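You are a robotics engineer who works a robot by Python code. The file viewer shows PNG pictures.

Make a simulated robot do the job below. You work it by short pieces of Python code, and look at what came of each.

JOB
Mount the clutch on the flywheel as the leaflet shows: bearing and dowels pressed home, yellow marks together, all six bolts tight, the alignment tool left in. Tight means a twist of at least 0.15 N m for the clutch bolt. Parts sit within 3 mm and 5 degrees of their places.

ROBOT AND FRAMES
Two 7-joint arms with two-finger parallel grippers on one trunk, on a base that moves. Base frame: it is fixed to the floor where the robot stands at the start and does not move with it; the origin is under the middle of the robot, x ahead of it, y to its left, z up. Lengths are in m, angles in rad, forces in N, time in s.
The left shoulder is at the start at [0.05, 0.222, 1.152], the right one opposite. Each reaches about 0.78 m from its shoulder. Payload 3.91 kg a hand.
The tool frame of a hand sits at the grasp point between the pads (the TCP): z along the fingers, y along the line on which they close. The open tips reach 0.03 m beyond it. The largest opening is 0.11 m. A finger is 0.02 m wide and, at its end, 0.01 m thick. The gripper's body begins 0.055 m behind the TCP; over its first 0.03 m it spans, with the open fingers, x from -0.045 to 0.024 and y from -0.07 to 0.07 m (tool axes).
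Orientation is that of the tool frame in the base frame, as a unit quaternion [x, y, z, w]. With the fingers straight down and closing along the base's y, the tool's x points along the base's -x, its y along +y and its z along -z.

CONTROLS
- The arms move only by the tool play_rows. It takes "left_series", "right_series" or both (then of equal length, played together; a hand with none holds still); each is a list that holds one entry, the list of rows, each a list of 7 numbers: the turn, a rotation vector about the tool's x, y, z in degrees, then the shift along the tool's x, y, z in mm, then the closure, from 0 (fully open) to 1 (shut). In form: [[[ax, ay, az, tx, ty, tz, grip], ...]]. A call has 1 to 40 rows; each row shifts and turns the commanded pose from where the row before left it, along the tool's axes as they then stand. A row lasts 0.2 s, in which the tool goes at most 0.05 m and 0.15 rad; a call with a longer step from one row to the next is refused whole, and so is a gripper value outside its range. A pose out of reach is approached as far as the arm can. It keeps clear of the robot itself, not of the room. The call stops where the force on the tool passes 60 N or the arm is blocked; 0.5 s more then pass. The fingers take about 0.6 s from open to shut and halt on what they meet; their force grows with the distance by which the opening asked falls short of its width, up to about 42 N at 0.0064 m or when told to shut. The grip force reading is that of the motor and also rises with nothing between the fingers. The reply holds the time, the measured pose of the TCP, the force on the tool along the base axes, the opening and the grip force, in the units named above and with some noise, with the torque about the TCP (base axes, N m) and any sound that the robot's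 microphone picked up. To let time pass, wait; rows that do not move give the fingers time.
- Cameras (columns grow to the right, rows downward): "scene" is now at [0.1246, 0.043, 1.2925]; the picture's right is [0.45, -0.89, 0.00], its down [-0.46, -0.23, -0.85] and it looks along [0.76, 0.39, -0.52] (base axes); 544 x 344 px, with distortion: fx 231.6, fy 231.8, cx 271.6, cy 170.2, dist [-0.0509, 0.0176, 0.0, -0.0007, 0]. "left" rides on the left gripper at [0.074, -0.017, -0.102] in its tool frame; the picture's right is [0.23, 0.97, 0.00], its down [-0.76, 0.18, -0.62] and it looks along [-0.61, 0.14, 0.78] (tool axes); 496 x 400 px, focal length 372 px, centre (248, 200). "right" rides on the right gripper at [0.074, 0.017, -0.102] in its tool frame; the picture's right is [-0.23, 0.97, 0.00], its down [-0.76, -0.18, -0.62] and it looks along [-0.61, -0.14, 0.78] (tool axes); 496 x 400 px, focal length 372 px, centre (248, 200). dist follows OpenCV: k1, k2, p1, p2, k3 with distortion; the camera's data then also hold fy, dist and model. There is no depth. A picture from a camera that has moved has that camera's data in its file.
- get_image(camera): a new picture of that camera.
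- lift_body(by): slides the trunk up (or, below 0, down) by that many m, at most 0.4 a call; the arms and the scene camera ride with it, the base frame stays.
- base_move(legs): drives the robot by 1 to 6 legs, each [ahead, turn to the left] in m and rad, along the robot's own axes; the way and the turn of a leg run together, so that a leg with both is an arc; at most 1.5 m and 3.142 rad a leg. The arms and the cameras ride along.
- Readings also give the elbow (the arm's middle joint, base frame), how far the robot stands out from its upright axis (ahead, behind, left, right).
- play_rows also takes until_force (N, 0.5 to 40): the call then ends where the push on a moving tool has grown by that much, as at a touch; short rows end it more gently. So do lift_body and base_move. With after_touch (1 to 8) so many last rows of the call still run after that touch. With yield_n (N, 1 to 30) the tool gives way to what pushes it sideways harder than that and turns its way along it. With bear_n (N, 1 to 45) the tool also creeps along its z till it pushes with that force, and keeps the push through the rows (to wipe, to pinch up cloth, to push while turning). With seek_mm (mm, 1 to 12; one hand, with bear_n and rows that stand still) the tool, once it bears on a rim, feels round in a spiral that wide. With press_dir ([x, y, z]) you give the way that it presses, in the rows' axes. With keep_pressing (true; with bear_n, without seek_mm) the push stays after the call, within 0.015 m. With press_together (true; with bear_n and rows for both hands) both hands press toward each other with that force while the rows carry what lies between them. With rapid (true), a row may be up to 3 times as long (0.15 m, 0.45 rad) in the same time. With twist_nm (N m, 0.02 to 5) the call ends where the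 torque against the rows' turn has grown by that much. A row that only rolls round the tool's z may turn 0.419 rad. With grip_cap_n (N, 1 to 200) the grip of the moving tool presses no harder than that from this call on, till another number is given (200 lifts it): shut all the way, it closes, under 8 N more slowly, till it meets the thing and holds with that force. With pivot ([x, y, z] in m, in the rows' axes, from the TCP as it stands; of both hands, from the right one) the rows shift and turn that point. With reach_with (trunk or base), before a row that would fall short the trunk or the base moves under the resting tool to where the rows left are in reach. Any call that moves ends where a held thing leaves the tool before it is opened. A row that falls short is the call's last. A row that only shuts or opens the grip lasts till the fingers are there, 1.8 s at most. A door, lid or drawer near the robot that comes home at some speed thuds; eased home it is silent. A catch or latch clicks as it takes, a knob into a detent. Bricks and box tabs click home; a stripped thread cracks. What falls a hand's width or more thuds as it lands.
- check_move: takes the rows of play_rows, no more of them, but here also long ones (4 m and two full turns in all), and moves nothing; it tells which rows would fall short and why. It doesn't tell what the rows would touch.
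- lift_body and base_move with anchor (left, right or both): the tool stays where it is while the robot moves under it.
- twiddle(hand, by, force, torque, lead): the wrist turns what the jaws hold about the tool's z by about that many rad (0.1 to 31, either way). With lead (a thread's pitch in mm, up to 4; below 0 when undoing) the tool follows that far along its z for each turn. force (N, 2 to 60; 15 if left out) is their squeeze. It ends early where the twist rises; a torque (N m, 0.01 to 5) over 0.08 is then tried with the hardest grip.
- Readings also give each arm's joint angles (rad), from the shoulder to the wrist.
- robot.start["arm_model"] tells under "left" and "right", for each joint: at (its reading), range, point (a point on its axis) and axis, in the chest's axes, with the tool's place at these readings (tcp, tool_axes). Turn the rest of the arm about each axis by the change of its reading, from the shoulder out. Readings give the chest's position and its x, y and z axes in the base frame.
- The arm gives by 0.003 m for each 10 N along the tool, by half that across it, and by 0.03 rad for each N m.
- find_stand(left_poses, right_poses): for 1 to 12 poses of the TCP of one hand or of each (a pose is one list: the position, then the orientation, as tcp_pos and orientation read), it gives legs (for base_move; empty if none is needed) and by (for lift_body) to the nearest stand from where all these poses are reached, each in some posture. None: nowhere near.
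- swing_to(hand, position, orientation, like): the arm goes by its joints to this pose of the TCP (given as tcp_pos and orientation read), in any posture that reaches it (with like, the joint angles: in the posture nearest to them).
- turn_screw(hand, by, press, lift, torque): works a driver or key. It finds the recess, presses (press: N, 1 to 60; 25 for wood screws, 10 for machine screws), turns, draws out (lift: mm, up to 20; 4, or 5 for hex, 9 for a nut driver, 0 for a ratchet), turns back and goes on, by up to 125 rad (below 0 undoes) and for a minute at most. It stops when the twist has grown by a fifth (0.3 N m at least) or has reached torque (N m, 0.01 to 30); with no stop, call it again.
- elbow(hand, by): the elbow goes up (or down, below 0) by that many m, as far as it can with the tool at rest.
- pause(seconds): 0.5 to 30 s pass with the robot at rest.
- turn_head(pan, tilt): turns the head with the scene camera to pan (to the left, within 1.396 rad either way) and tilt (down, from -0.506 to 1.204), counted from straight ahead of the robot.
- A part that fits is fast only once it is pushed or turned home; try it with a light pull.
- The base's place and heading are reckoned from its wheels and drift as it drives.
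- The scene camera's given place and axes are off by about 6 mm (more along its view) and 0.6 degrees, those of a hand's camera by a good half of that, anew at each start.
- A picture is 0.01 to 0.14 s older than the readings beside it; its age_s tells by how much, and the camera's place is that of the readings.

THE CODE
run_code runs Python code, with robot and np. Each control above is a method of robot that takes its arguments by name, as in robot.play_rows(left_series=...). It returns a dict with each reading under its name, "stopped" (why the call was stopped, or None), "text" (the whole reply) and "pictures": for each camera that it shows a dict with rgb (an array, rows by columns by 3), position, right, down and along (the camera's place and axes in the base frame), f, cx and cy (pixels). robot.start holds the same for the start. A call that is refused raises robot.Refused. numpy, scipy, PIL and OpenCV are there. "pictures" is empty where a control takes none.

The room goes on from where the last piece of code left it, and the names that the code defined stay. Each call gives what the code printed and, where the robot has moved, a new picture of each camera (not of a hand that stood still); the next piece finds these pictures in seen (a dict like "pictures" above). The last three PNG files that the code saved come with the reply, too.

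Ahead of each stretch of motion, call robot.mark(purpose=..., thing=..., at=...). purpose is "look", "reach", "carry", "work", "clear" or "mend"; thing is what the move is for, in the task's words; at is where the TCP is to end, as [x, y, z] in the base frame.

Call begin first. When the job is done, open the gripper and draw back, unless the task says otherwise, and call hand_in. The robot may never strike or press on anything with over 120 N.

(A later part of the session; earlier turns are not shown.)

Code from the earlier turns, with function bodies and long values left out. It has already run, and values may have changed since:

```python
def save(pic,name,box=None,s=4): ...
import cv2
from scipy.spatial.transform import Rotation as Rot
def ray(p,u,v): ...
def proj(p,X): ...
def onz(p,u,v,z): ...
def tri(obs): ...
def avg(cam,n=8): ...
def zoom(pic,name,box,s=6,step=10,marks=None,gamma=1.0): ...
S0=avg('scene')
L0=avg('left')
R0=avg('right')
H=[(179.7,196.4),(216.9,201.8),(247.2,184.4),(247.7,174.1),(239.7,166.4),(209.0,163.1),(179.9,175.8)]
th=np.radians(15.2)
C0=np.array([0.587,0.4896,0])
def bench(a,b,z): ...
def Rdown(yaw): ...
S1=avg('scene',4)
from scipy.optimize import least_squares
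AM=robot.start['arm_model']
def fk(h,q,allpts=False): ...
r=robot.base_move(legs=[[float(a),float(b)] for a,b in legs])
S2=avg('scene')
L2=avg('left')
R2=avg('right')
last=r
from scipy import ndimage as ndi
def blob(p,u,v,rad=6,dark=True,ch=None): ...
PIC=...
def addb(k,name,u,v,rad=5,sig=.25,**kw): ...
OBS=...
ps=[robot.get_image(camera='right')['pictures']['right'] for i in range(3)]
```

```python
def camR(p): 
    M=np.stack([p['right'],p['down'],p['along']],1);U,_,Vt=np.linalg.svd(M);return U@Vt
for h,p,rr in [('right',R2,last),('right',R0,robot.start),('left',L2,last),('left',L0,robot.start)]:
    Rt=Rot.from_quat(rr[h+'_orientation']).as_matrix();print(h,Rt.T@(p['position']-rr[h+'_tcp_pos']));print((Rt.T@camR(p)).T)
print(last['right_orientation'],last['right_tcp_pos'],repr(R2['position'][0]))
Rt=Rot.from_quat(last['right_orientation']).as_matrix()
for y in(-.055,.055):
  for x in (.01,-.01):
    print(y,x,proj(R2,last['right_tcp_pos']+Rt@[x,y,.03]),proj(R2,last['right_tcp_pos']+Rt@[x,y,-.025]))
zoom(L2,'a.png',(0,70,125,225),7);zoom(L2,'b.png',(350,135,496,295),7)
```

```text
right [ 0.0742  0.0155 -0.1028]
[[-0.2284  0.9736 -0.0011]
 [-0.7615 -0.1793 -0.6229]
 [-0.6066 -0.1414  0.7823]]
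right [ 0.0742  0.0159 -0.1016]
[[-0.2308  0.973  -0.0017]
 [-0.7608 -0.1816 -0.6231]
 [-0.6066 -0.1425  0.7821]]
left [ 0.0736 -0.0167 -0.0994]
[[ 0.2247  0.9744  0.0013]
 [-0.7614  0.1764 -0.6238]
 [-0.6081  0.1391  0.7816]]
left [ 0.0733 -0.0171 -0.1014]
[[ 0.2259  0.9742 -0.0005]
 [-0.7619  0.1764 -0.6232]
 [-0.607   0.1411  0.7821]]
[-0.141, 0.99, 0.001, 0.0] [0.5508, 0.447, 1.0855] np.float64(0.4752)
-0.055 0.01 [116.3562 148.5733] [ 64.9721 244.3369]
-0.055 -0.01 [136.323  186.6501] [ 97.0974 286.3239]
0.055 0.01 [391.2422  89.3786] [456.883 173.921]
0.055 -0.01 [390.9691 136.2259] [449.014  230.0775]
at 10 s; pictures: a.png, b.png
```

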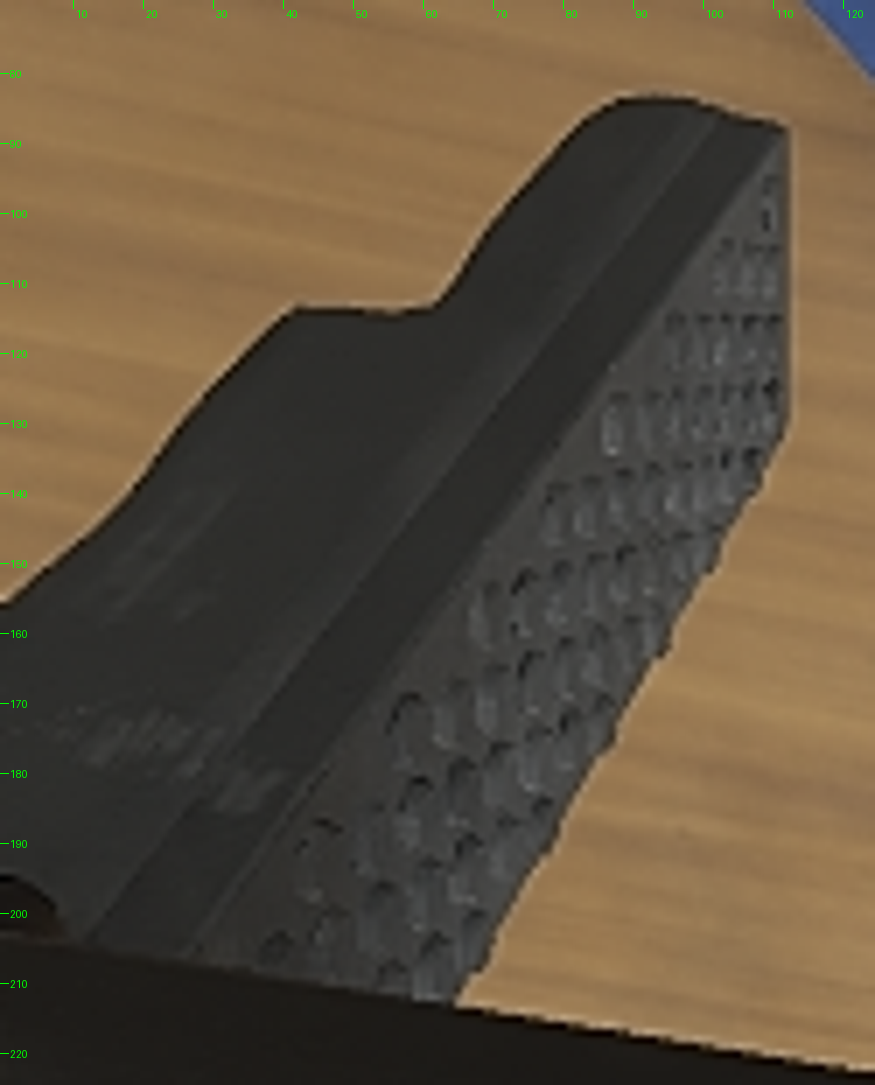

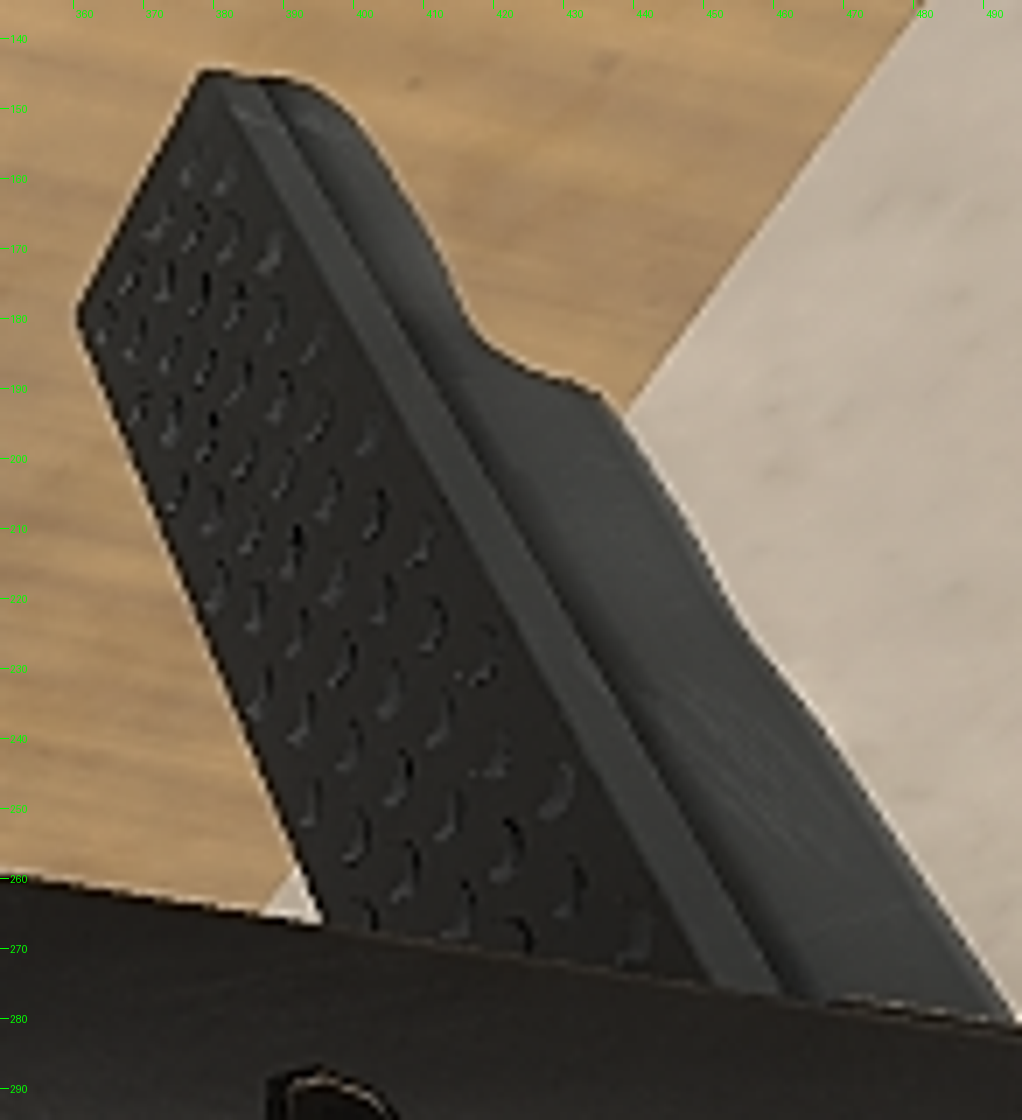

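```python
def orth(M):
    U,_,Vt=np.linalg.svd(M);return U@Vt
NOM={'left':(np.array([.0738,-.0168,-.1017]),orth(np.array([[.2265,.974,0],[-.7618,.1772,-.6231],[-.6069,.1411,.7821]]).T)),
     'right':(np.array([.0738,.0168,-.1017]),orth(np.array([[-.2265,.974,0],[-.7618,-.1772,-.6231],[-.6069,-.1411,.7821]]).T))}
def toolpose(h,p):
    Rt=camR(p)@NOM[h][1].T;return np.array(p['position'])-Rt@NOM[h][0],Rt
def toolcam(h):
    t,R=NOM[h];return dict(position=t,right=R[:,0],down=R[:,1],along=R[:,2],f=371.5,cx=248.,cy=200.)
def corr(p,c,st=None,pn=None):
    R=camR(p);q=dict(p);pos=np.array(p['position'])+R@c[:3];R=R@cv2.Rodrigues(np.array(c[3:6]))[0]
    if pn is not None: pos=pos+pn[:3];R=cv2.Rodrigues(np.array(pn[3:]))[0]@R
    if st is not None:
        Rz=cv2.Rodrigues(np.array([0,0,st[2]]))[0];pos=C0+Rz@(pos-C0)+[st[0],st[1],0];R=Rz@R
    q.update(position=pos,right=R[:,0],down=R[:,1],along=R[:,2],f=p['f']*(1+c[6]))
    if 'fy' in p:q['fy']=p['fy']*(1+c[6])
    return q
FING=[('right',.055,-1,1,104,148.3),('right',.055,-1,-1,124.9,186.5),('right',.055,1,1,399.5,85),('right',.055,1,-1,398.3,133.2),
('left',.055,-1,1,112.2,87.5),('left',.055,-1,-1,112.3,130.5),('left',.055,1,1,376.7,144.3),('left',.055,1,-1,358.4,179.7)]
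FEDGE=[('right',.055,-1,76,298),('right',.055,1,467.5,239),('left',.055,-1,64.7,212.5),('left',.055,1,394,266)]
REF=1;PRI=[] # PRI: functions(val)->residual list
def flypt(n,F):
    a=F[4]+np.radians(float(n[1:]));return np.array([F[0]+F[3]*np.cos(a),F[1]+F[3]*np.sin(a),F[2]])
def isfly(n): return n[0]=='h' and n[1:].lstrip('-').isdigit()
def BA(show=True):
    global VAL,SD
    blocks={}
    for c in('left','right'): blocks['c'+c]=(np.zeros(7),np.array([.003,.003,.008,.005,.005,.005,.004]))
    blocks['cscene']=(np.zeros(7),np.array([.005,.005,.012,.008,.008,.008,.004]))
    blocks['fing']=(np.array([0,.01,.03,0]),np.array([.0004,.001,.0006,.02]))
    used=sorted({o[0] for o in OBS})
    for s in {PIC[k][2] for k in used}-{REF}: blocks['st%d'%s]=(np.zeros(3),np.array([.02,.02,.03]))
    for k in used: blocks['n'+k]=(np.zeros(6),np.array([.0003]*3+[.0008]*3))
    blocks['F']=(np.array([.587,.49,.883,.115,th]),np.array([1,1,1,.003,1.]))
    for n in sorted({o[1] for o in OBS}):
        if not isfly(n):
            ob=[(PIC[o[0]][0],o[2],o[3]) for o in OBS if o[1]==n]
            blocks[n]=(tri(ob)[0] if len(ob)>1 else onz(*ob[0],.86),np.ones(3)*.2)
    keys=list(blocks);idx={};i=0
    for k in keys: idx[k]=slice(i,i+len(blocks[k][0]));i=idx[k].stop
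    x0=np.concatenate([blocks[k][0] for k in keys]);sg=np.concatenate([blocks[k][1] for k in keys])
    byp={k:[o for o in OBS if o[0]==k] for k in used}
    def res(x,verbose=False):
        V={k:x[idx[k]] for k in keys};out=[(x-x0)/sg]
        for k in used:
            p,c,s=PIC[k];q=corr(p,V['c'+c],V.get('st%d'%s),V['n'+k])
            X=np.array([flypt(o[1],V['F']) if isfly(o[1]) else V[o[1]] for o in byp[k]])
            e=np.atleast_2d(proj(q,X))-np.array([o[2:4] for o in byp[k]]);out.append((e/np.array([o[4] for o in byp[k]])[:,None]).ravel())
            if verbose: print(k,'rms %.2f'%np.sqrt((e**2).mean()),[(o[1],ee.round(1).tolist()) for o,ee in zip(byp[k],e) if np.abs(ee).max()>2.2*o[4]])
        g,w,z,tp=V['fing'];TC={h:corr(toolcam(h),V['c'+h]) for h in NOM}
        e=np.array([proj(TC[h],np.array([sx*w,sy*(hw+g),z]))-[u,v] for h,hw,sy,sx,u,v in FING]).ravel();out.append(e/.6)
        if verbose: print('fing',e.round(1))
        for h,hw,sy,u,v in FEDGE:
            a,b=proj(TC[h],np.array([[-w,sy*(hw+g),z],[-w-tp*.05,sy*(hw+g),z-.05]]));d=(b-a)/np.linalg.norm(b-a);out.append([(d[0]*(v-a[1])-d[1]*(u-a[0]))/.7])
        for f in PRI: out.append(np.atleast_1d(f(V)))
        return np.concatenate(out)
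    s=least_squares(res,x0,x_scale=np.minimum(sg,.01),method='lm')
    sd=np.sqrt(np.diag(np.linalg.inv(s.jac.T@s.jac)))
    VAL={k:s.x[idx[k]] for k in keys};SD={k:sd[idx[k]] for k in keys}
    res(s.x,True);print('cost',s.cost)
    if show:
      for k in keys:
        if k[0]!='n' and (show is True or k in show): print(k,VAL[k],(SD[k]*1000).round(1), ab(VAL[k]) if len(VAL[k])==3 and k[:2]!='st' else '')
def ab(X):
    F=VAL['F'];d=np.array(X)-[F[0],F[1],0];c,s=np.cos(F[4]),np.sin(F[4]);return np.array([c*d[0]+s*d[1],-s*d[0]+c*d[1],d[2]])
def bench(a,b,z):
    F=VAL['F'];c,s=np.cos(F[4]),np.sin(F[4]);return np.array([F[0]+c*a-s*b,F[1]+s*a+c*b,z])
def cal(p,cam): return corr(p,VAL['c'+cam])
def calk(k):
    p,c,s=PIC[k];return corr(p,VAL['c'+c],VAL.get('st%d'%s),VAL.get('n'+k))
BA()
```

```text
L0 rms 0.06 []
R2 rms 0.04 []
S0 rms 0.08 []
S1 rms 0.18 []
S2 rms 0.11 []
fing [-0.1 -0.3  0.   0.1 -0.1  0.1  0.1  0.1  0.3  0.2 -0.1  0.2  0.  -0.1  0.2 -0.4]
cost 6.880754395691834
cleft [-0.0004  0.0028 -0.0067 -0.0044  0.0042  0.0013 -0.0016] [0.5 0.6 1.3 2.5 2.7 1.6 3.1] 
cright [ 0.0001 -0.0003  0.0091  0.0006 -0.0004 -0.0016  0.0002] [0.4 0.5 1.2 2.6 2.8 1.4 3.2] 
cscene [-0.0008 -0.0033  0.0004 -0.0014  0.0053 -0.0009 -0.0005] [1.3 1.7 2.5 2.5 2.3 1.9 3.6] 
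fing [ 0.0001  0.0095  0.03   -0.0006] [0.4 0.1 0.6 5.2] 
st0 [-0.0009  0.0015 -0.0029] [1.3 1.2 2.8] 
F [0.5939 0.4937 0.8794 0.1165 0.2604] [1.2 0.6 2.5 0.9 2. ] 
bear [0.7877 0.5923 0.8274] [7.2 3.6 7.6] [0.2127 0.0453 0.8274]
bolt1 [0.7738 0.3364 0.8488] [4.1 1.7 4.5] [ 0.1333 -0.1983  0.8488]
bolt2 [0.7873 0.2975 0.8453] [4.2 2.1 4.4] [ 0.1364 -0.2394  0.8453]
dow1 [0.8255 0.3482 0.8481] [2.7 1.4 2.7] [ 0.1863 -0.2003  0.8481]
dow1b [0.8185 0.3498 0.8405] [7.3 2.1 7.1] [ 0.18   -0.1969  0.8405]
dow2 [0.833  0.3103 0.8508] [5.1 2.1 4.7] [ 0.1838 -0.2388  0.8508]
dow2b [0.8318 0.3105 0.8372] [7.1 2.7 6.8] [ 0.1827 -0.2383  0.8372]
rackFL [0.7496 0.3548 0.8351] [5.2 1.9 6.4] [ 0.1146 -0.1743  0.8351]
rackFLb [0.748  0.3548 0.8227] [6.8 2.3 8.6] [ 0.1131 -0.1739  0.8227]
at 10 s; pictures: none, as the robot has not moved
```

```python
from scipy.spatial.transform import Slerp
GR={'left':0.,'right':0.}
def pose(h):
    p=robot.get_image(camera=h)['pictures'][h];P,R=toolpose(h,p);return P,Rot.from_matrix(R)
def gw(w): return float(np.clip(1-w/0.11,0,1))
def Rb(yaw=0): return Rdown(np.degrees(VAL['F'][4])+yaw)
def to_rows(P0,R0,Ps,Rs,Gs):
    rows=[]
    for P,R,g in zip(Ps,Rs,Gs):
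        rows.append([float(x) for x in list(np.degrees((R0.inv()*R).as_rotvec()))+list(R0.inv().apply(P-P0)*1000)+[g]]);P0,R0=P,R
    return rows
def curve(pts,rad=.04):
    pts=[np.array(p,float) for p in pts];out=[pts[0]]
    for i in range(1,len(pts)-1):
        a,b,c=pts[i-1:i+2];la,lc=np.linalg.norm(b-a),np.linalg.norm(c-b)
        ra=min(rad,la*.5);rc=min(rad,lc*.5);p=b+(a-b)*ra/la;q=b+(c-b)*rc/lc
        out+=[(1-t)**2*p+2*t*(1-t)*b+t*t*q for t in np.linspace(0,1,12)]
    out=np.array(out+[pts[-1]]);s=np.r_[0,np.cumsum(np.linalg.norm(np.diff(out,axis=0),axis=1))]
    return out,s
def prof(n):
    k=min(3,(n+1)//2);w=np.array([min(1,(i+.6)/k,(n-i-.4)/k) for i in range(n)]);return np.cumsum(w)/w.sum()
def need(P0,R0,pts,R1,v=.04,rad=.04,w=.13):
    L=curve([P0]+list(pts),rad)[1][-1];ang=(R0.inv()*R1).magnitude()
    for n in range(1,200):
        m=np.diff(np.r_[0,prof(n)]).max()
        if m*L<=v and m*ang<=w: return n
def plan(h,pts,R1=None,g=None,n=None,v=.04,rad=.04,start=None,gspan=(0,.8),rspan=(0,1)):
    P0,R0=start or pose(h);R1=R0 if R1 is None else R1;g=GR[h] if g is None else g
    n=n or need(P0,R0,pts,R1,v,rad,.13*(rspan[1]-rspan[0]));c,s=curve([P0]+list(pts),rad);t=prof(n)
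    Ps=np.stack([np.interp(t*s[-1],s,c[:,i]) for i in range(3)],1);rv=(R0.inv()*R1).as_rotvec()
    Rs=[R0*Rot.from_rotvec(rv*np.clip((x-rspan[0])/(rspan[1]-rspan[0]),0,1)) for x in t]
    Gs=[GR[h]+(g-GR[h])*np.clip((x-gspan[0])/(gspan[1]-gspan[0]),0,1) for x in t]
    return to_rows(P0,R0,Ps,Rs,Gs)
def rep(r,hs=('left','right')):
    global last;last=r
    skip=('left_','right_','trunk','robot x','stands','chest','head')
    print(' | '.join(l for l in r['text'].split('\n') if not l.startswith(skip) or 'mean' in l))
    for h in hs:
        P,R=pose(h);e=np.degrees((R*Rb().inv()).as_rotvec())
        print(h,'ab',ab(P),'read',ab(r[h+'_tcp_pos']),'z',R.apply([0,0,1])[:2].round(3),'yaw %.1f'%e[2],'F',r[h+'_ft_force'],'T',r[h+'_torque'],'w',r[h+'_gripper_width'],'g',r[h+'_grasp_force'],'q',r[h+'_joint angles'])
def play(left=None,right=None,**kw):
    a={}
    if left is not None:a['left_series']=[left]
    if right is not None:a['right_series']=[right]
    r=robot.play_rows(**a,**kw)
    if left is not None:GR['left']=left[-1][6]
    if right is not None:GR['right']=right[-1][6]
    rep(r,[h for h,x in(('left',left),('right',right)) if x is not None]);return r
def check(left=None,right=None):
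    a={}
    if left is not None:a['left_series']=[left]
    if right is not None:a['right_series']=[right]
    print(robot.check_move(**a)['text'])
print(ab(last['chest position']))
check(left=plan('left',[bench(.213,.045,.93),bench(.213,.045,.855)],Rb()))
check(left=plan('left',[bench(.178,.045,.93),bench(.178,.045,.855)],Rb(),n=15),right=plan('right',[bench(.15,-.2,.93),bench(.15,-.2,.865)],Rb(),n=15))
for b in (.058,-.058):
  for yaw in (-90,-45,0,45,90):
    print(b,yaw,end=' ');check(right=plan('right',[bench(-.136,b,.97),bench(-.136,b,.915)],Rb(yaw)))
```

```text
[-0.3942 -0.0468  1.1527]
left hand would fall short: row 9, 10, 11, 12, 13, 14, 15 (row 9: joint 1, 2 at its end (1 is at the shoulder); short by 0.031 m and 0.0 rad; another posture of the arm reaches the last pose; with reach_with the robot looks for a place from which the rows are in reach)
left hand would fall short: row 9, 10, 11, 12, 13, 14 (row 9: joint 1, 2 at its end (1 is at the shoulder); short by 0.036 m and 0.0 rad; another posture of the arm reaches the last pose; with reach_with the robot looks for a place from which the rows are in reach)
0.058 -90 every row is in reach
0.058 -45 every row is in reach
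0.058 0 every row is in reach
0.058 45 every row is in reach
0.058 90 every row is in reach
-0.058 -90 every row is in reach
-0.058 -45 every row is in reach
-0.058 0 every row is in reach
-0.058 45 every row is in reach
-0.058 90 every row is in reach
at 10 s; pictures: scene
```

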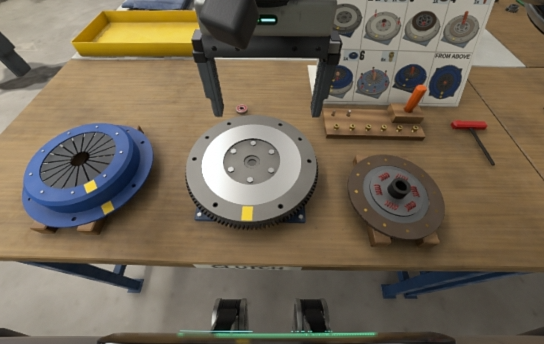

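```python
def chest(r=None):
    r=r or last;return np.array(r['chest position']),orth(np.array(r['chest axes']).T)
def ik(h,P,R,q0,ch=None,ez=None):
    c,Rc=ch or chest();p=Rc.T@(P-c);Rt=Rc.T@R.as_matrix();rg=np.array(AM[h]['range'])
    q0=np.clip(q0,rg[:,0]+.01,rg[:,1]-.01)
    def f(q):
        a,b,pts=fk(h,q,True);return np.r_[(a-p)*100,cv2.Rodrigues(orth(b)@Rt.T)[0].ravel()*20,.01*(q-q0),0 if ez is None else (pts[3][2]-ez)*1]
    s=least_squares(f,q0,bounds=(rg[:,0],rg[:,1]));return s.x,np.linalg.norm(s.fun[:6])/100,fk(h,s.x,True)[2][3]
c,Rc=chest();ch=(c+Rc[:,0]*.035,Rc)
rng=np.random.default_rng(0);rg=np.array(AM['left']['range']);sols=[]
for i in range(30):
    q,e,el=ik('left',bench(.205,.045,.95),Rb(),rng.uniform(rg[:,0],rg[:,1]),ch,ez=0.0)
    if e<1e-3 and not any(np.abs(q-s).max()<.3 for s in sols): sols.append(q);print(q,el)
```

```text
[ 1.5958  0.2074 -1.6751  0.9785  1.6468 -1.5025  0.7456] [0.3453 0.2641 0.0054]
[ 1.5725  0.2093 -1.6268  0.9786 -1.5382  1.5257 -2.3948] [ 0.3453  0.2646 -0.0006]
at 10 s; pictures: none, as the robot has not moved
```

```python
T=bench(.18,-.2,.93)
robot.mark(purpose='reach',thing='first dowel',at=list(T))
r=robot.base_move(legs=[[0.035,0.0]]);rep(r);print(r['robot x, y, heading'],ab(r['chest position']))
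S3=avg('scene',6);R3=avg('right',6);L3=avg('left',6)
r=play(right=plan('right',[bench(.15,-.18,1.0),T],Rb(),g=gw(.024),rad=.06))
R4=avg('right',6);S4=avg('scene',6)
c,Rc=chest();q0=np.array(last['left_joint angles']);qL,e,el=ik('left',bench(.16,.09,1.0),Rb(),np.array([1.596,0.207,-1.675,0.98,1.647,-1.5,0.75]),ez=.02);print(qL,e,el)
for t in np.linspace(0,1,9):
    P,R,pts=fk('left',q0+t*(qL-q0),True);print(ab(c+Rc@P),R[:,2].round(2),ab(c+Rc@pts[3]))
```

```text
clock: 11.0
left ab [0.0379 0.368  1.1009] read [0.0376 0.3684 1.1018] z [-0.001  0.   ] yaw 1.3 F [0.7, 0.3, -0.2] T [0.02, 0.02, 0.02] w 0.1101 g 0.1 q [-0.342, 2.136, 0.374, 1.665, 2.094, -1.501, 0.279]
right ab [-0.0177 -0.0329  1.0854] read [-0.0174 -0.0334  1.0854] z [0.001 0.002] yaw 1.2 F [-0.1, 0.2, -0.2] T [0.03, 0.0, 0.03] w 0.1099 g 0.1 q [1.714, 0.234, -1.302, 1.824, -1.354, 1.822, -1.504]
[0.2573, 0.3543, 0.286] [-0.3566 -0.0469  1.1529]
clock: 13.7 | right joints allow a turn about the tool's z of: [5.411, -0.524]
right ab [ 0.1812 -0.2004  0.9308] read [ 0.1818 -0.2012  0.9306] z [0.001 0.002] yaw 0.1 F [0.5, -0.3, -0.3] T [0.01, -0.01, 0.0] w 0.0239 g 0.1 q [1.492, 0.522, -1.55, 1.297, -1.63, 1.534, -2.346]
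[ 1.6521  0.4635 -1.5734  1.3564  1.6347 -1.6191  0.8726] 1.0584150709756917e-07 [0.3243 0.3374 0.0223]
[0.0385 0.369  1.1023] [-0.  0. -1.] [-0.2442  0.4254  1.3022]
[0.0106 0.4299 1.0779] [ 0.05 -0.12 -0.99] [-0.2884  0.455   1.2564]
[-0.0018  0.4481  1.0287] [ 0.08 -0.26 -0.96] [-0.3052  0.4714  1.1965]
[0.0109 0.4242 0.9757] [ 0.07 -0.4  -0.91] [-0.2911  0.4736  1.1366]
[0.0435 0.3666 0.9382] [ 0.01 -0.49 -0.87] [-0.2498  0.4616  1.0907]
[0.0827 0.2893 0.9256] [-0.07 -0.51 -0.86] [-0.1908  0.4362  1.0698]
[0.1164 0.2086 0.936 ] [-0.13 -0.43 -0.89] [-0.1274  0.399   1.0788]
[0.1408 0.1391 0.9623] [-0.12 -0.25 -0.96] [-0.0734  0.3519  1.1163]
[0.16 0.09 1.  ] [-0. -0. -1.] [-0.0402  0.2976  1.1748]
at 14 s; pictures: scene, right, left
```

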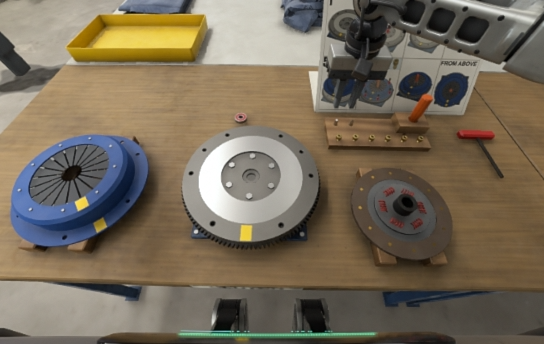

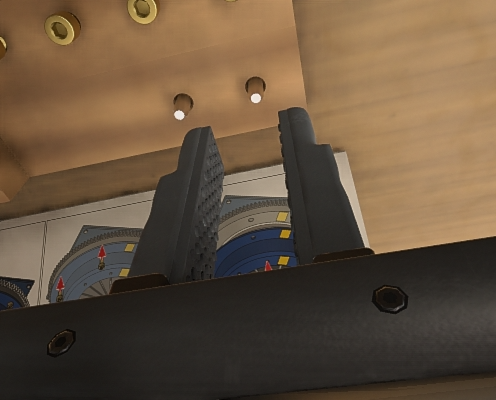

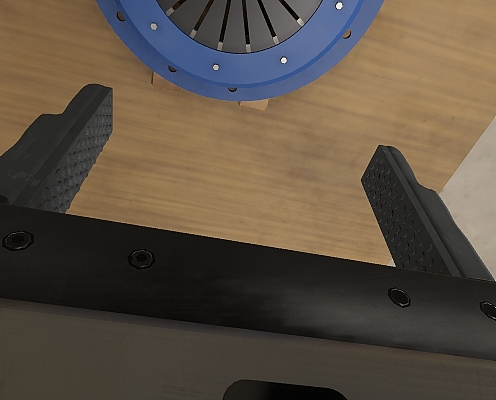

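```python
T=bench(.205,.045,.915)
robot.mark(purpose='reach',thing='bearing',at=list(T))
P=bench(.13,.12,1.07);qL,e,el=ik('left',P,Rb(),qL,ez=.04);print(qL,e)
try:
    r=robot.swing_to(hand='left',position=list(P),orientation=list(Rb().as_quat()),like=list(qL));rep(r,['left'])
    L4=avg('left',4)
    rows=plan('left',[bench(.2,.05,.98),T],Rb(),g=gw(.05));check(left=rows)
except robot.Refused as ex: print('REF',ex)
```

```text
[ 1.715   0.5791 -1.4293  1.4868  1.6753 -1.7995  0.9065] 1.6419155318932643e-08
clock: 18.1
left ab [0.1319 0.1189 1.0689] read [0.13   0.1195 1.0706] z [0.003 0.   ] yaw 0.2 F [-0.2, 0.0, -0.9] T [0.01, -0.02, -0.05] w 0.1101 g 0.1 q [1.686, 0.571, -1.384, 1.477, 1.646, -1.826, 0.904]
every row is in reach
at 18 s; pictures: scene, left
```

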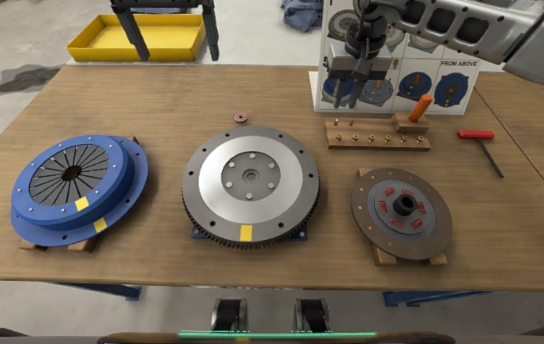

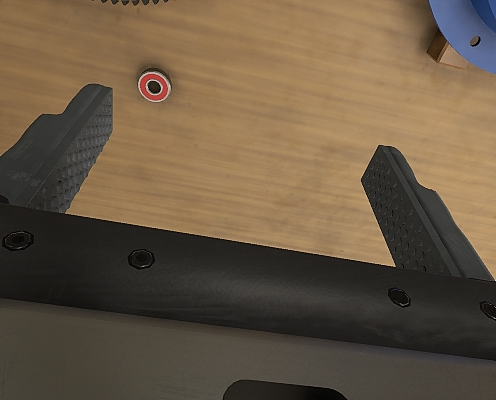

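```python
r=play(left=rows);L5=avg('left',6)
zoom(L5,'a.png',(150,40,350,200),6);zoom(R4,'b.png',(150,60,330,190),7);save(R3,'c.png',None,2)
```

```text
clock: 20.2 | left joints allow a turn about the tool's z of: [3.665, -2.269]
left ab [0.2028 0.0469 0.9135] read [0.202  0.0468 0.9151] z [-0.006  0.   ] yaw 0.2 F [0.3, 0.5, -0.6] T [-0.02, 0.01, 0.03] w 0.05 g 0.0 q [1.452, 0.216, -1.517, 0.984, 1.461, -1.536, 0.747]
at 20 s; pictures: scene, left, a.png, b.png, c.png
```

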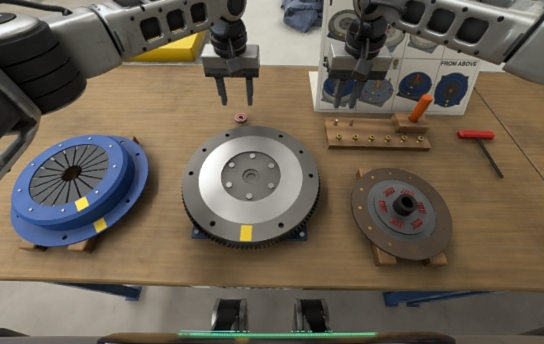

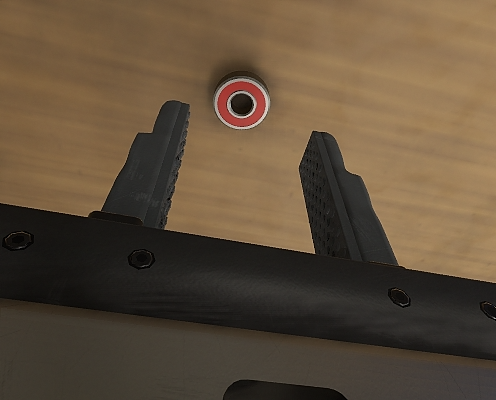

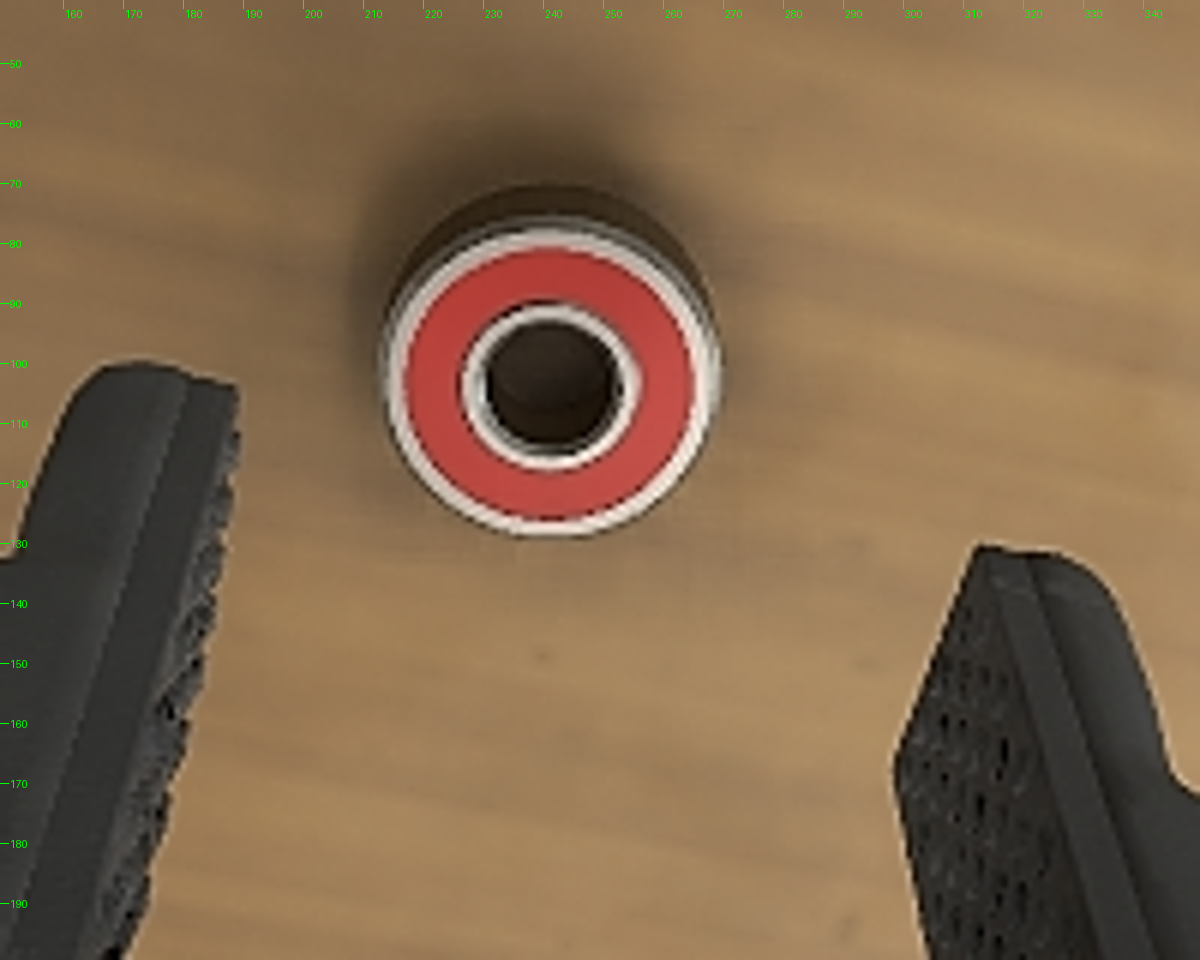

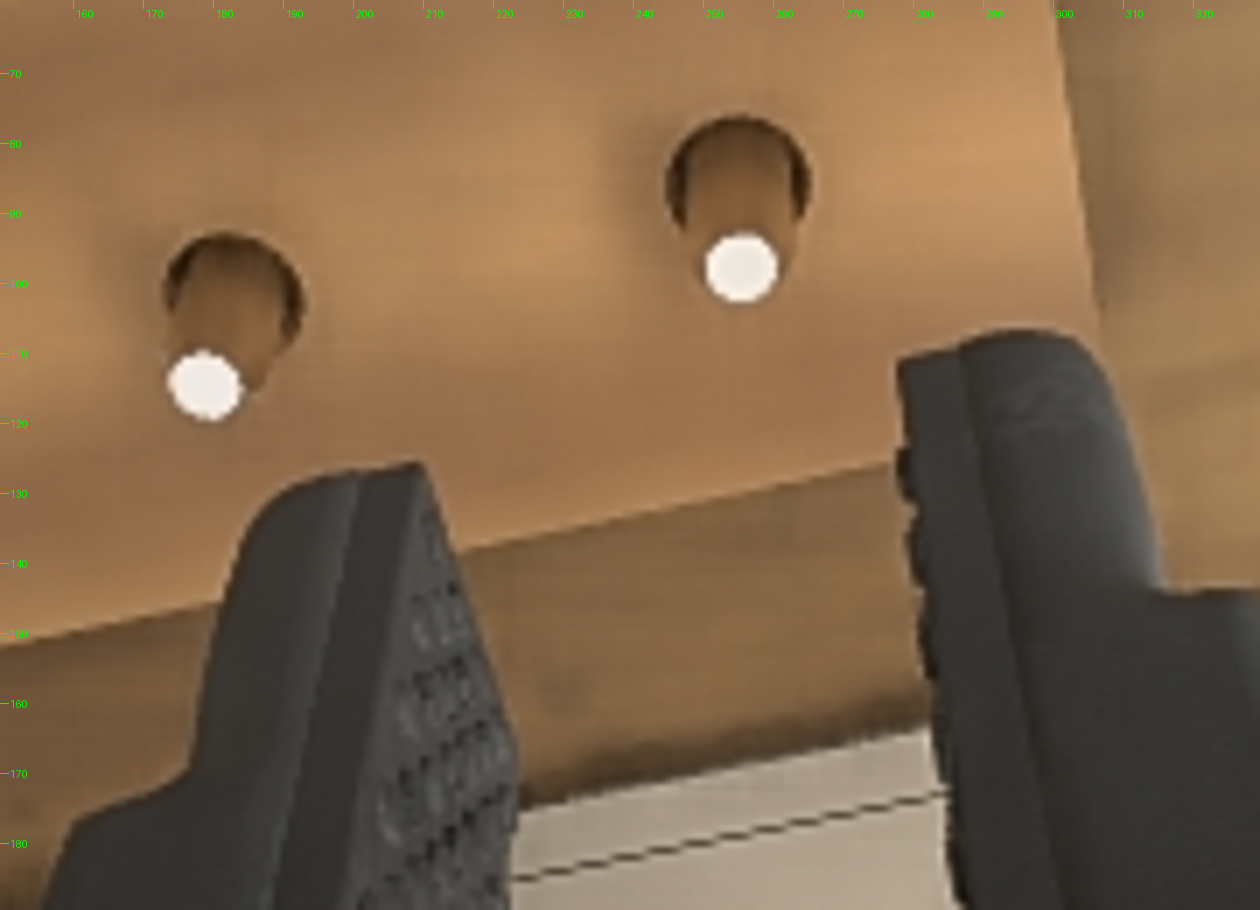

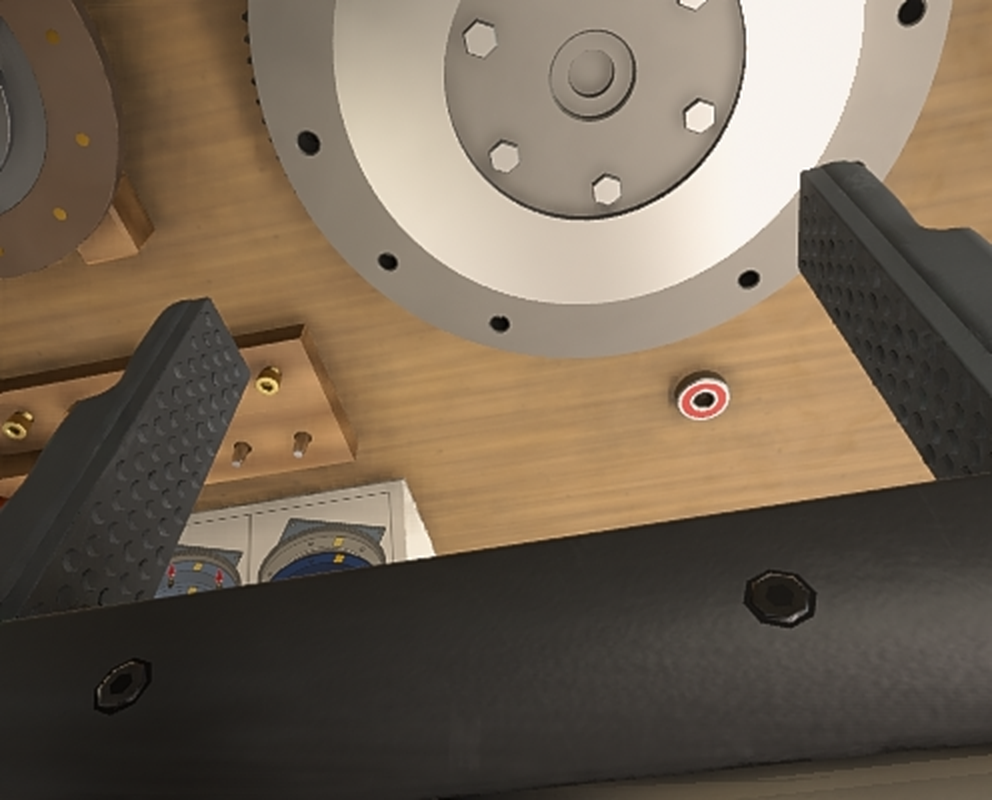

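```python
PIC.update(S3=(S3,'scene',2),S4=(S4,'scene',2),R3=(R3,'right',2),R4=(R4,'right',2),L3=(L3,'left',2),L4=(L4,'left',2),L5=(L5,'left',2));REF=2
HN=['h30','h60','h90','h150','h-150','h-90','h-60','h-30']
def pt(n): return flypt(n,VAL['F']) if isfly(n) else VAL[n]
def auto(k,names,rad,sig=.2,**kw):
    p,c,s=PIC[k]
    for n in names:
        u,v=proj(cal(p,c),pt(n));(uu,vv),ar=blob(p,u,v,rad,**kw);(uu,vv),ar=blob(p,uu,vv,rad,**kw);OBS.append((k,n,uu,vv,sig));print(k,n,'%.1f %.1f d %.1f %.1f area %.0f'%(uu,vv,uu-u,vv-v,ar))
red=lambda a:a[...,1]-a[...,0]
auto('S4',HN,4);auto('S4',['bear'],3,ch=lambda a:a[...,0])
auto('R3',['h-90','h-60','h-30','h30'],10);auto('R3',['bear'],7,ch=lambda a:a[...,0])
auto('L4',['bear'],20,ch=red);auto('L5',['bear'],13,ch=lambda a:a[...,0])
addb('R4','dow1',255.4,97.8,9,dark=False,ch=lambda a:a[...,2]);addb('R4','dow2',178.8,114.5,9,dark=False,ch=lambda a:a[...,2])
OBS+=[('R4','dow1b',255,85.8,.4),('R4','dow2b',182.9,102.3,.4)]
FING+=[('left',.025,-1,1,189.3,103.7),('left',.025,1,1,312.2,130),('left',.025,1,-1,297.8,167.3),('right',.012,-1,1,209.5,125.4),('right',.012,-1,-1,223.7,167),('right',.012,1,1,277.6,110.7)]
BA()
def circ(c,r,n=40):
    t=np.linspace(0,2*np.pi,n,endpoint=False);return np.array(c)+r*np.stack([np.cos(t),np.sin(t),0*t],1)
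q=calk('L5');b=VAL['bear'];zoom(L5,'a.png',(200,60,285,140),12,marks=proj(q,np.r_[circ(b,.015),circ(b-[0,0,.009],.015),circ(b,.005)]))
zoom(R4,'b.png',(0,0,180,70),8)
zoom(R3,'c.png',(215,0,385,120),8)
```

```text
S4 h30 226.8 134.6 d -0.2 -0.0 area 8
S4 h60 203.8 149.5 d -0.3 -0.1 area 8
S4 h90 190.6 172.8 d -0.2 -0.1 area 11
S4 h150 212.1 223.1 d -0.1 -0.1 area 20
S4 h-150 280.5 224.7 d -0.0 -0.1 area 19
S4 h-90 310.5 175.2 d -0.1 0.0 area 11
S4 h-60 300.7 151.4 d -0.3 0.0 area 7
S4 h-30 280.2 135.6 d -0.1 0.0 area 7
S4 bear 240.2 116.5 d -0.1 -0.1 area 6
R3 h-90 154.0 71.0 d 2.4 1.1 area 97
R3 h-60 193.5 130.5 d 1.9 0.7 area 58
R3 h-30 249.5 161.5 d 1.6 0.6 area 55
R3 h30 374.0 139.2 d 1.3 0.6 area 68
R3 bear 351.7 199.5 d 1.1 0.2 area 55
L4 bear 153.4 86.5 d -0.2 1.2 area 548
L5 bear 241.6 104.0 d 2.6 0.8 area 398
R4 dow1 255.43 97.84 73.1
R4 dow2 178.88 114.63 70.2
L0 rms 0.08 []
L4 rms 0.08 []
L5 rms 0.02 []
R2 rms 0.07 []
R3 rms 0.06 []
R4 rms 0.02 []
S0 rms 0.07 []
S1 rms 0.19 []
S2 rms 0.12 []
S4 rms 0.07 []
fing [-0.1 -0.6 -0.  -0.1  0.   0.   0.1  0.1  0.3  0.  -0.1  0.2  0.3 -0.1  0.4 -0.3  0.   0.3 -0.7  0.1 -0.5 -0.   0.3 -0.1 -0.3  0.3 -0.   0.2]
cost 16.96334138467771
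cleft [-0.0009  0.0034 -0.0084 -0.0025  0.0067  0.0018 -0.0014] [0.4 0.5 0.8 1.9 2.3 1.4 2.7] 
cright [-0.     -0.0001  0.0073 -0.0005  0.0003 -0.0019  0.0009] [0.2 0.4 0.8 1.7 1.5 1.3 2.6] 
cscene [-0.002  -0.0039 -0.     -0.001   0.006  -0.0018 -0.0019] [1.  1.2 1.9 1.8 1.7 1.5 3.3] 
fing [0.0008 0.0096 0.03   0.0006] [0.1 0.1 0.6 4.7] 
st0 [ 0.0006  0.0027 -0.0021] [1.1 1.  2.4] 
st1 [0.0007 0.0011 0.0004] [0.5 0.5 1.3] 
F [0.5942 0.4952 0.8808 0.1165 0.2615] [0.5 0.4 1.8 0.6 1.6] 
bear [0.7858 0.5928 0.8314] [0.9 0.5 1.8] [0.2103 0.0447 0.8314]
bolt1 [0.7744 0.338  0.8501] [3.3 1.1 3.8] [ 0.1335 -0.1984  0.8501]
bolt2 [0.7881 0.2991 0.8465] [3.3 1.4 3.7] [ 0.1366 -0.2396  0.8465]
dow1 [0.8247 0.3502 0.8509] [0.8 0.3 1.6] [ 0.1852 -0.1996  0.8509]
dow1b [0.824  0.3502 0.8372] [0.9 0.4 1.9] [ 0.1845 -0.1995  0.8372]
dow2 [0.835  0.3115 0.851 ] [1.  0.5 1.8] [ 0.1852 -0.2396  0.851 ]
dow2b [0.8347 0.3116 0.8366] [1.1 0.6 2.1] [ 0.1849 -0.2395  0.8366]
rackFL [0.7502 0.3563 0.8364] [4.7 1.4 5.9] [ 0.1148 -0.1744  0.8364]
rackFLb [0.7487 0.3564 0.8239] [6.5 1.9 8.3] [ 0.1134 -0.174   0.8239]
at 20 s; pictures: a.png, b.png, c.png
```

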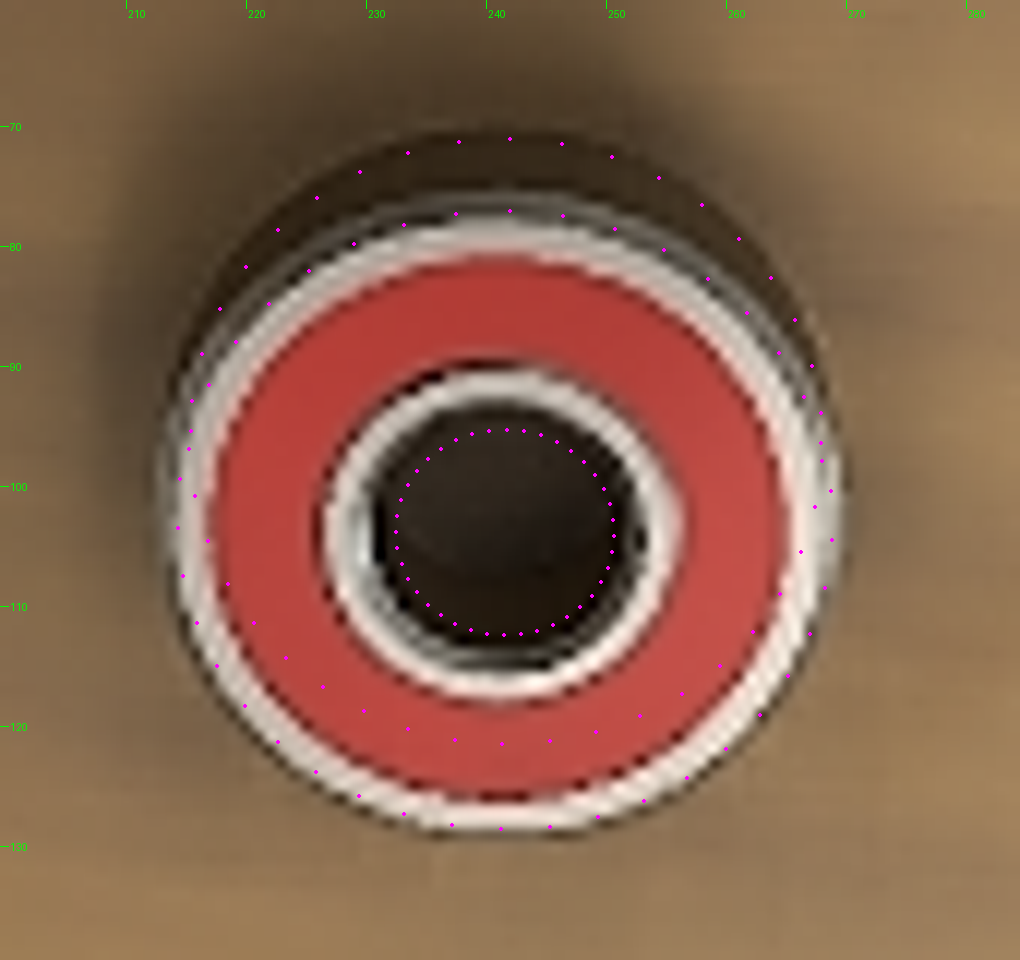

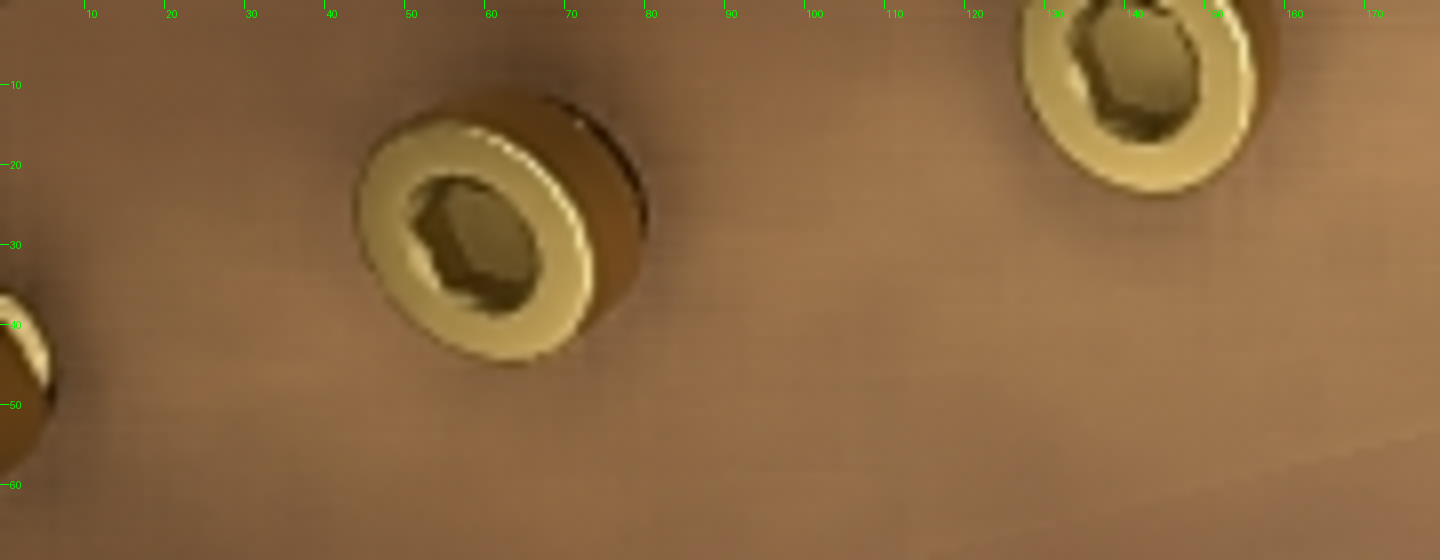

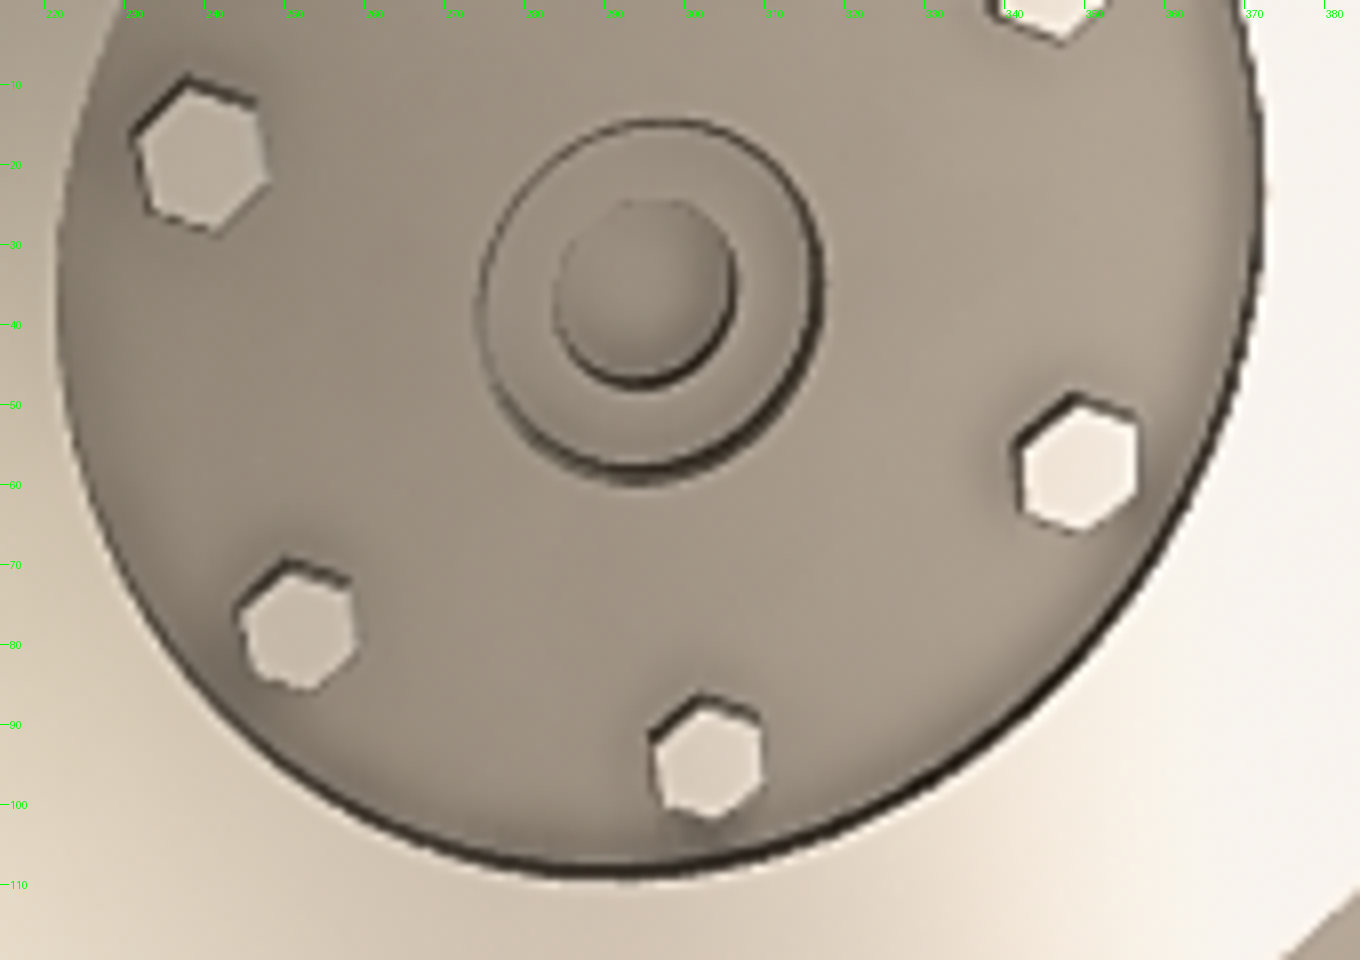

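```python
b=VAL['bear'].copy();T=b+[0,0,.03-.006]
robot.mark(purpose='reach',thing='bearing',at=list(T))
r=play(left=plan('left',[T+[0,0,.025],T],Rb(),v=.015,g=gw(.044)));L6=avg('left',4)
def intool(h,p,X):
    P,R=toolpose(h,p);return R.T@(X-P)
PIC['L6']=(L6,'left',2);auto('L6',['bear'],18,ch=lambda a:a[...,0]);BA(['bear','F','cleft'])
print(intool('left',L6,VAL['bear']-VAL['nL6'][:3]))
q=calk('L6');b=VAL['bear'];zoom(L6,'a.png',(170,80,330,200),7,marks=proj(q,np.r_[circ(b,.016),circ(b-[0,0,.01],.016)]))
```

```text
clock: 21.9 | left joints allow a turn about the tool's z of: [3.665, -2.269]
left ab [0.2116 0.0433 0.8573] read [0.2113 0.0445 0.8582] z [0.002 0.002] yaw -0.4 F [-0.3, -0.5, -0.7] T [0.01, 0.02, 0.0] w 0.0438 g 0.1 q [1.358, 0.154, -1.531, 0.843, 1.405, -1.435, 0.67]
L6 bear 240.4 123.0 d -10.3 -17.4 area 136
L0 rms 0.32 [('h60', [0.0, 0.6])]
L4 rms 0.10 []
L5 rms 0.39 [('bear', [-0.3, -0.5])]
L6 rms 0.42 [('bear', [0.3, 0.5])]
R2 rms 0.19 []
R3 rms 0.09 []
R4 rms 0.06 []
S0 rms 0.13 []
S1 rms 0.24 []
S2 rms 0.11 []
S4 rms 0.10 []
fing [-0.  -0.6 -0.1 -0.   0.6  0.   0.8  0.2  0.6  0.3  0.3  0.4  0.1 -0.5  0.6 -0.5 -0.1  0.3 -1.2 -0.2 -0.6 -0.2  0.4 -0.1 -0.1  0.4  0.   0.2]
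cost 168.39703917330473
cleft [ 0.0003  0.0056 -0.0078  0.0102 -0.0005  0.0034 -0.0048] [0.4 0.5 0.8 1.7 2.1 1.4 2.7] 
F [0.5942 0.4935 0.8787 0.1163 0.2627] [0.5 0.4 1.7 0.6 1.6] 
bear [0.7837 0.5895 0.8303] [0.8 0.4 1.8] [0.2079 0.0436 0.8303]
[ 0.0062 -0.0035  0.0282]
at 22 s; pictures: scene, left, a.png
```

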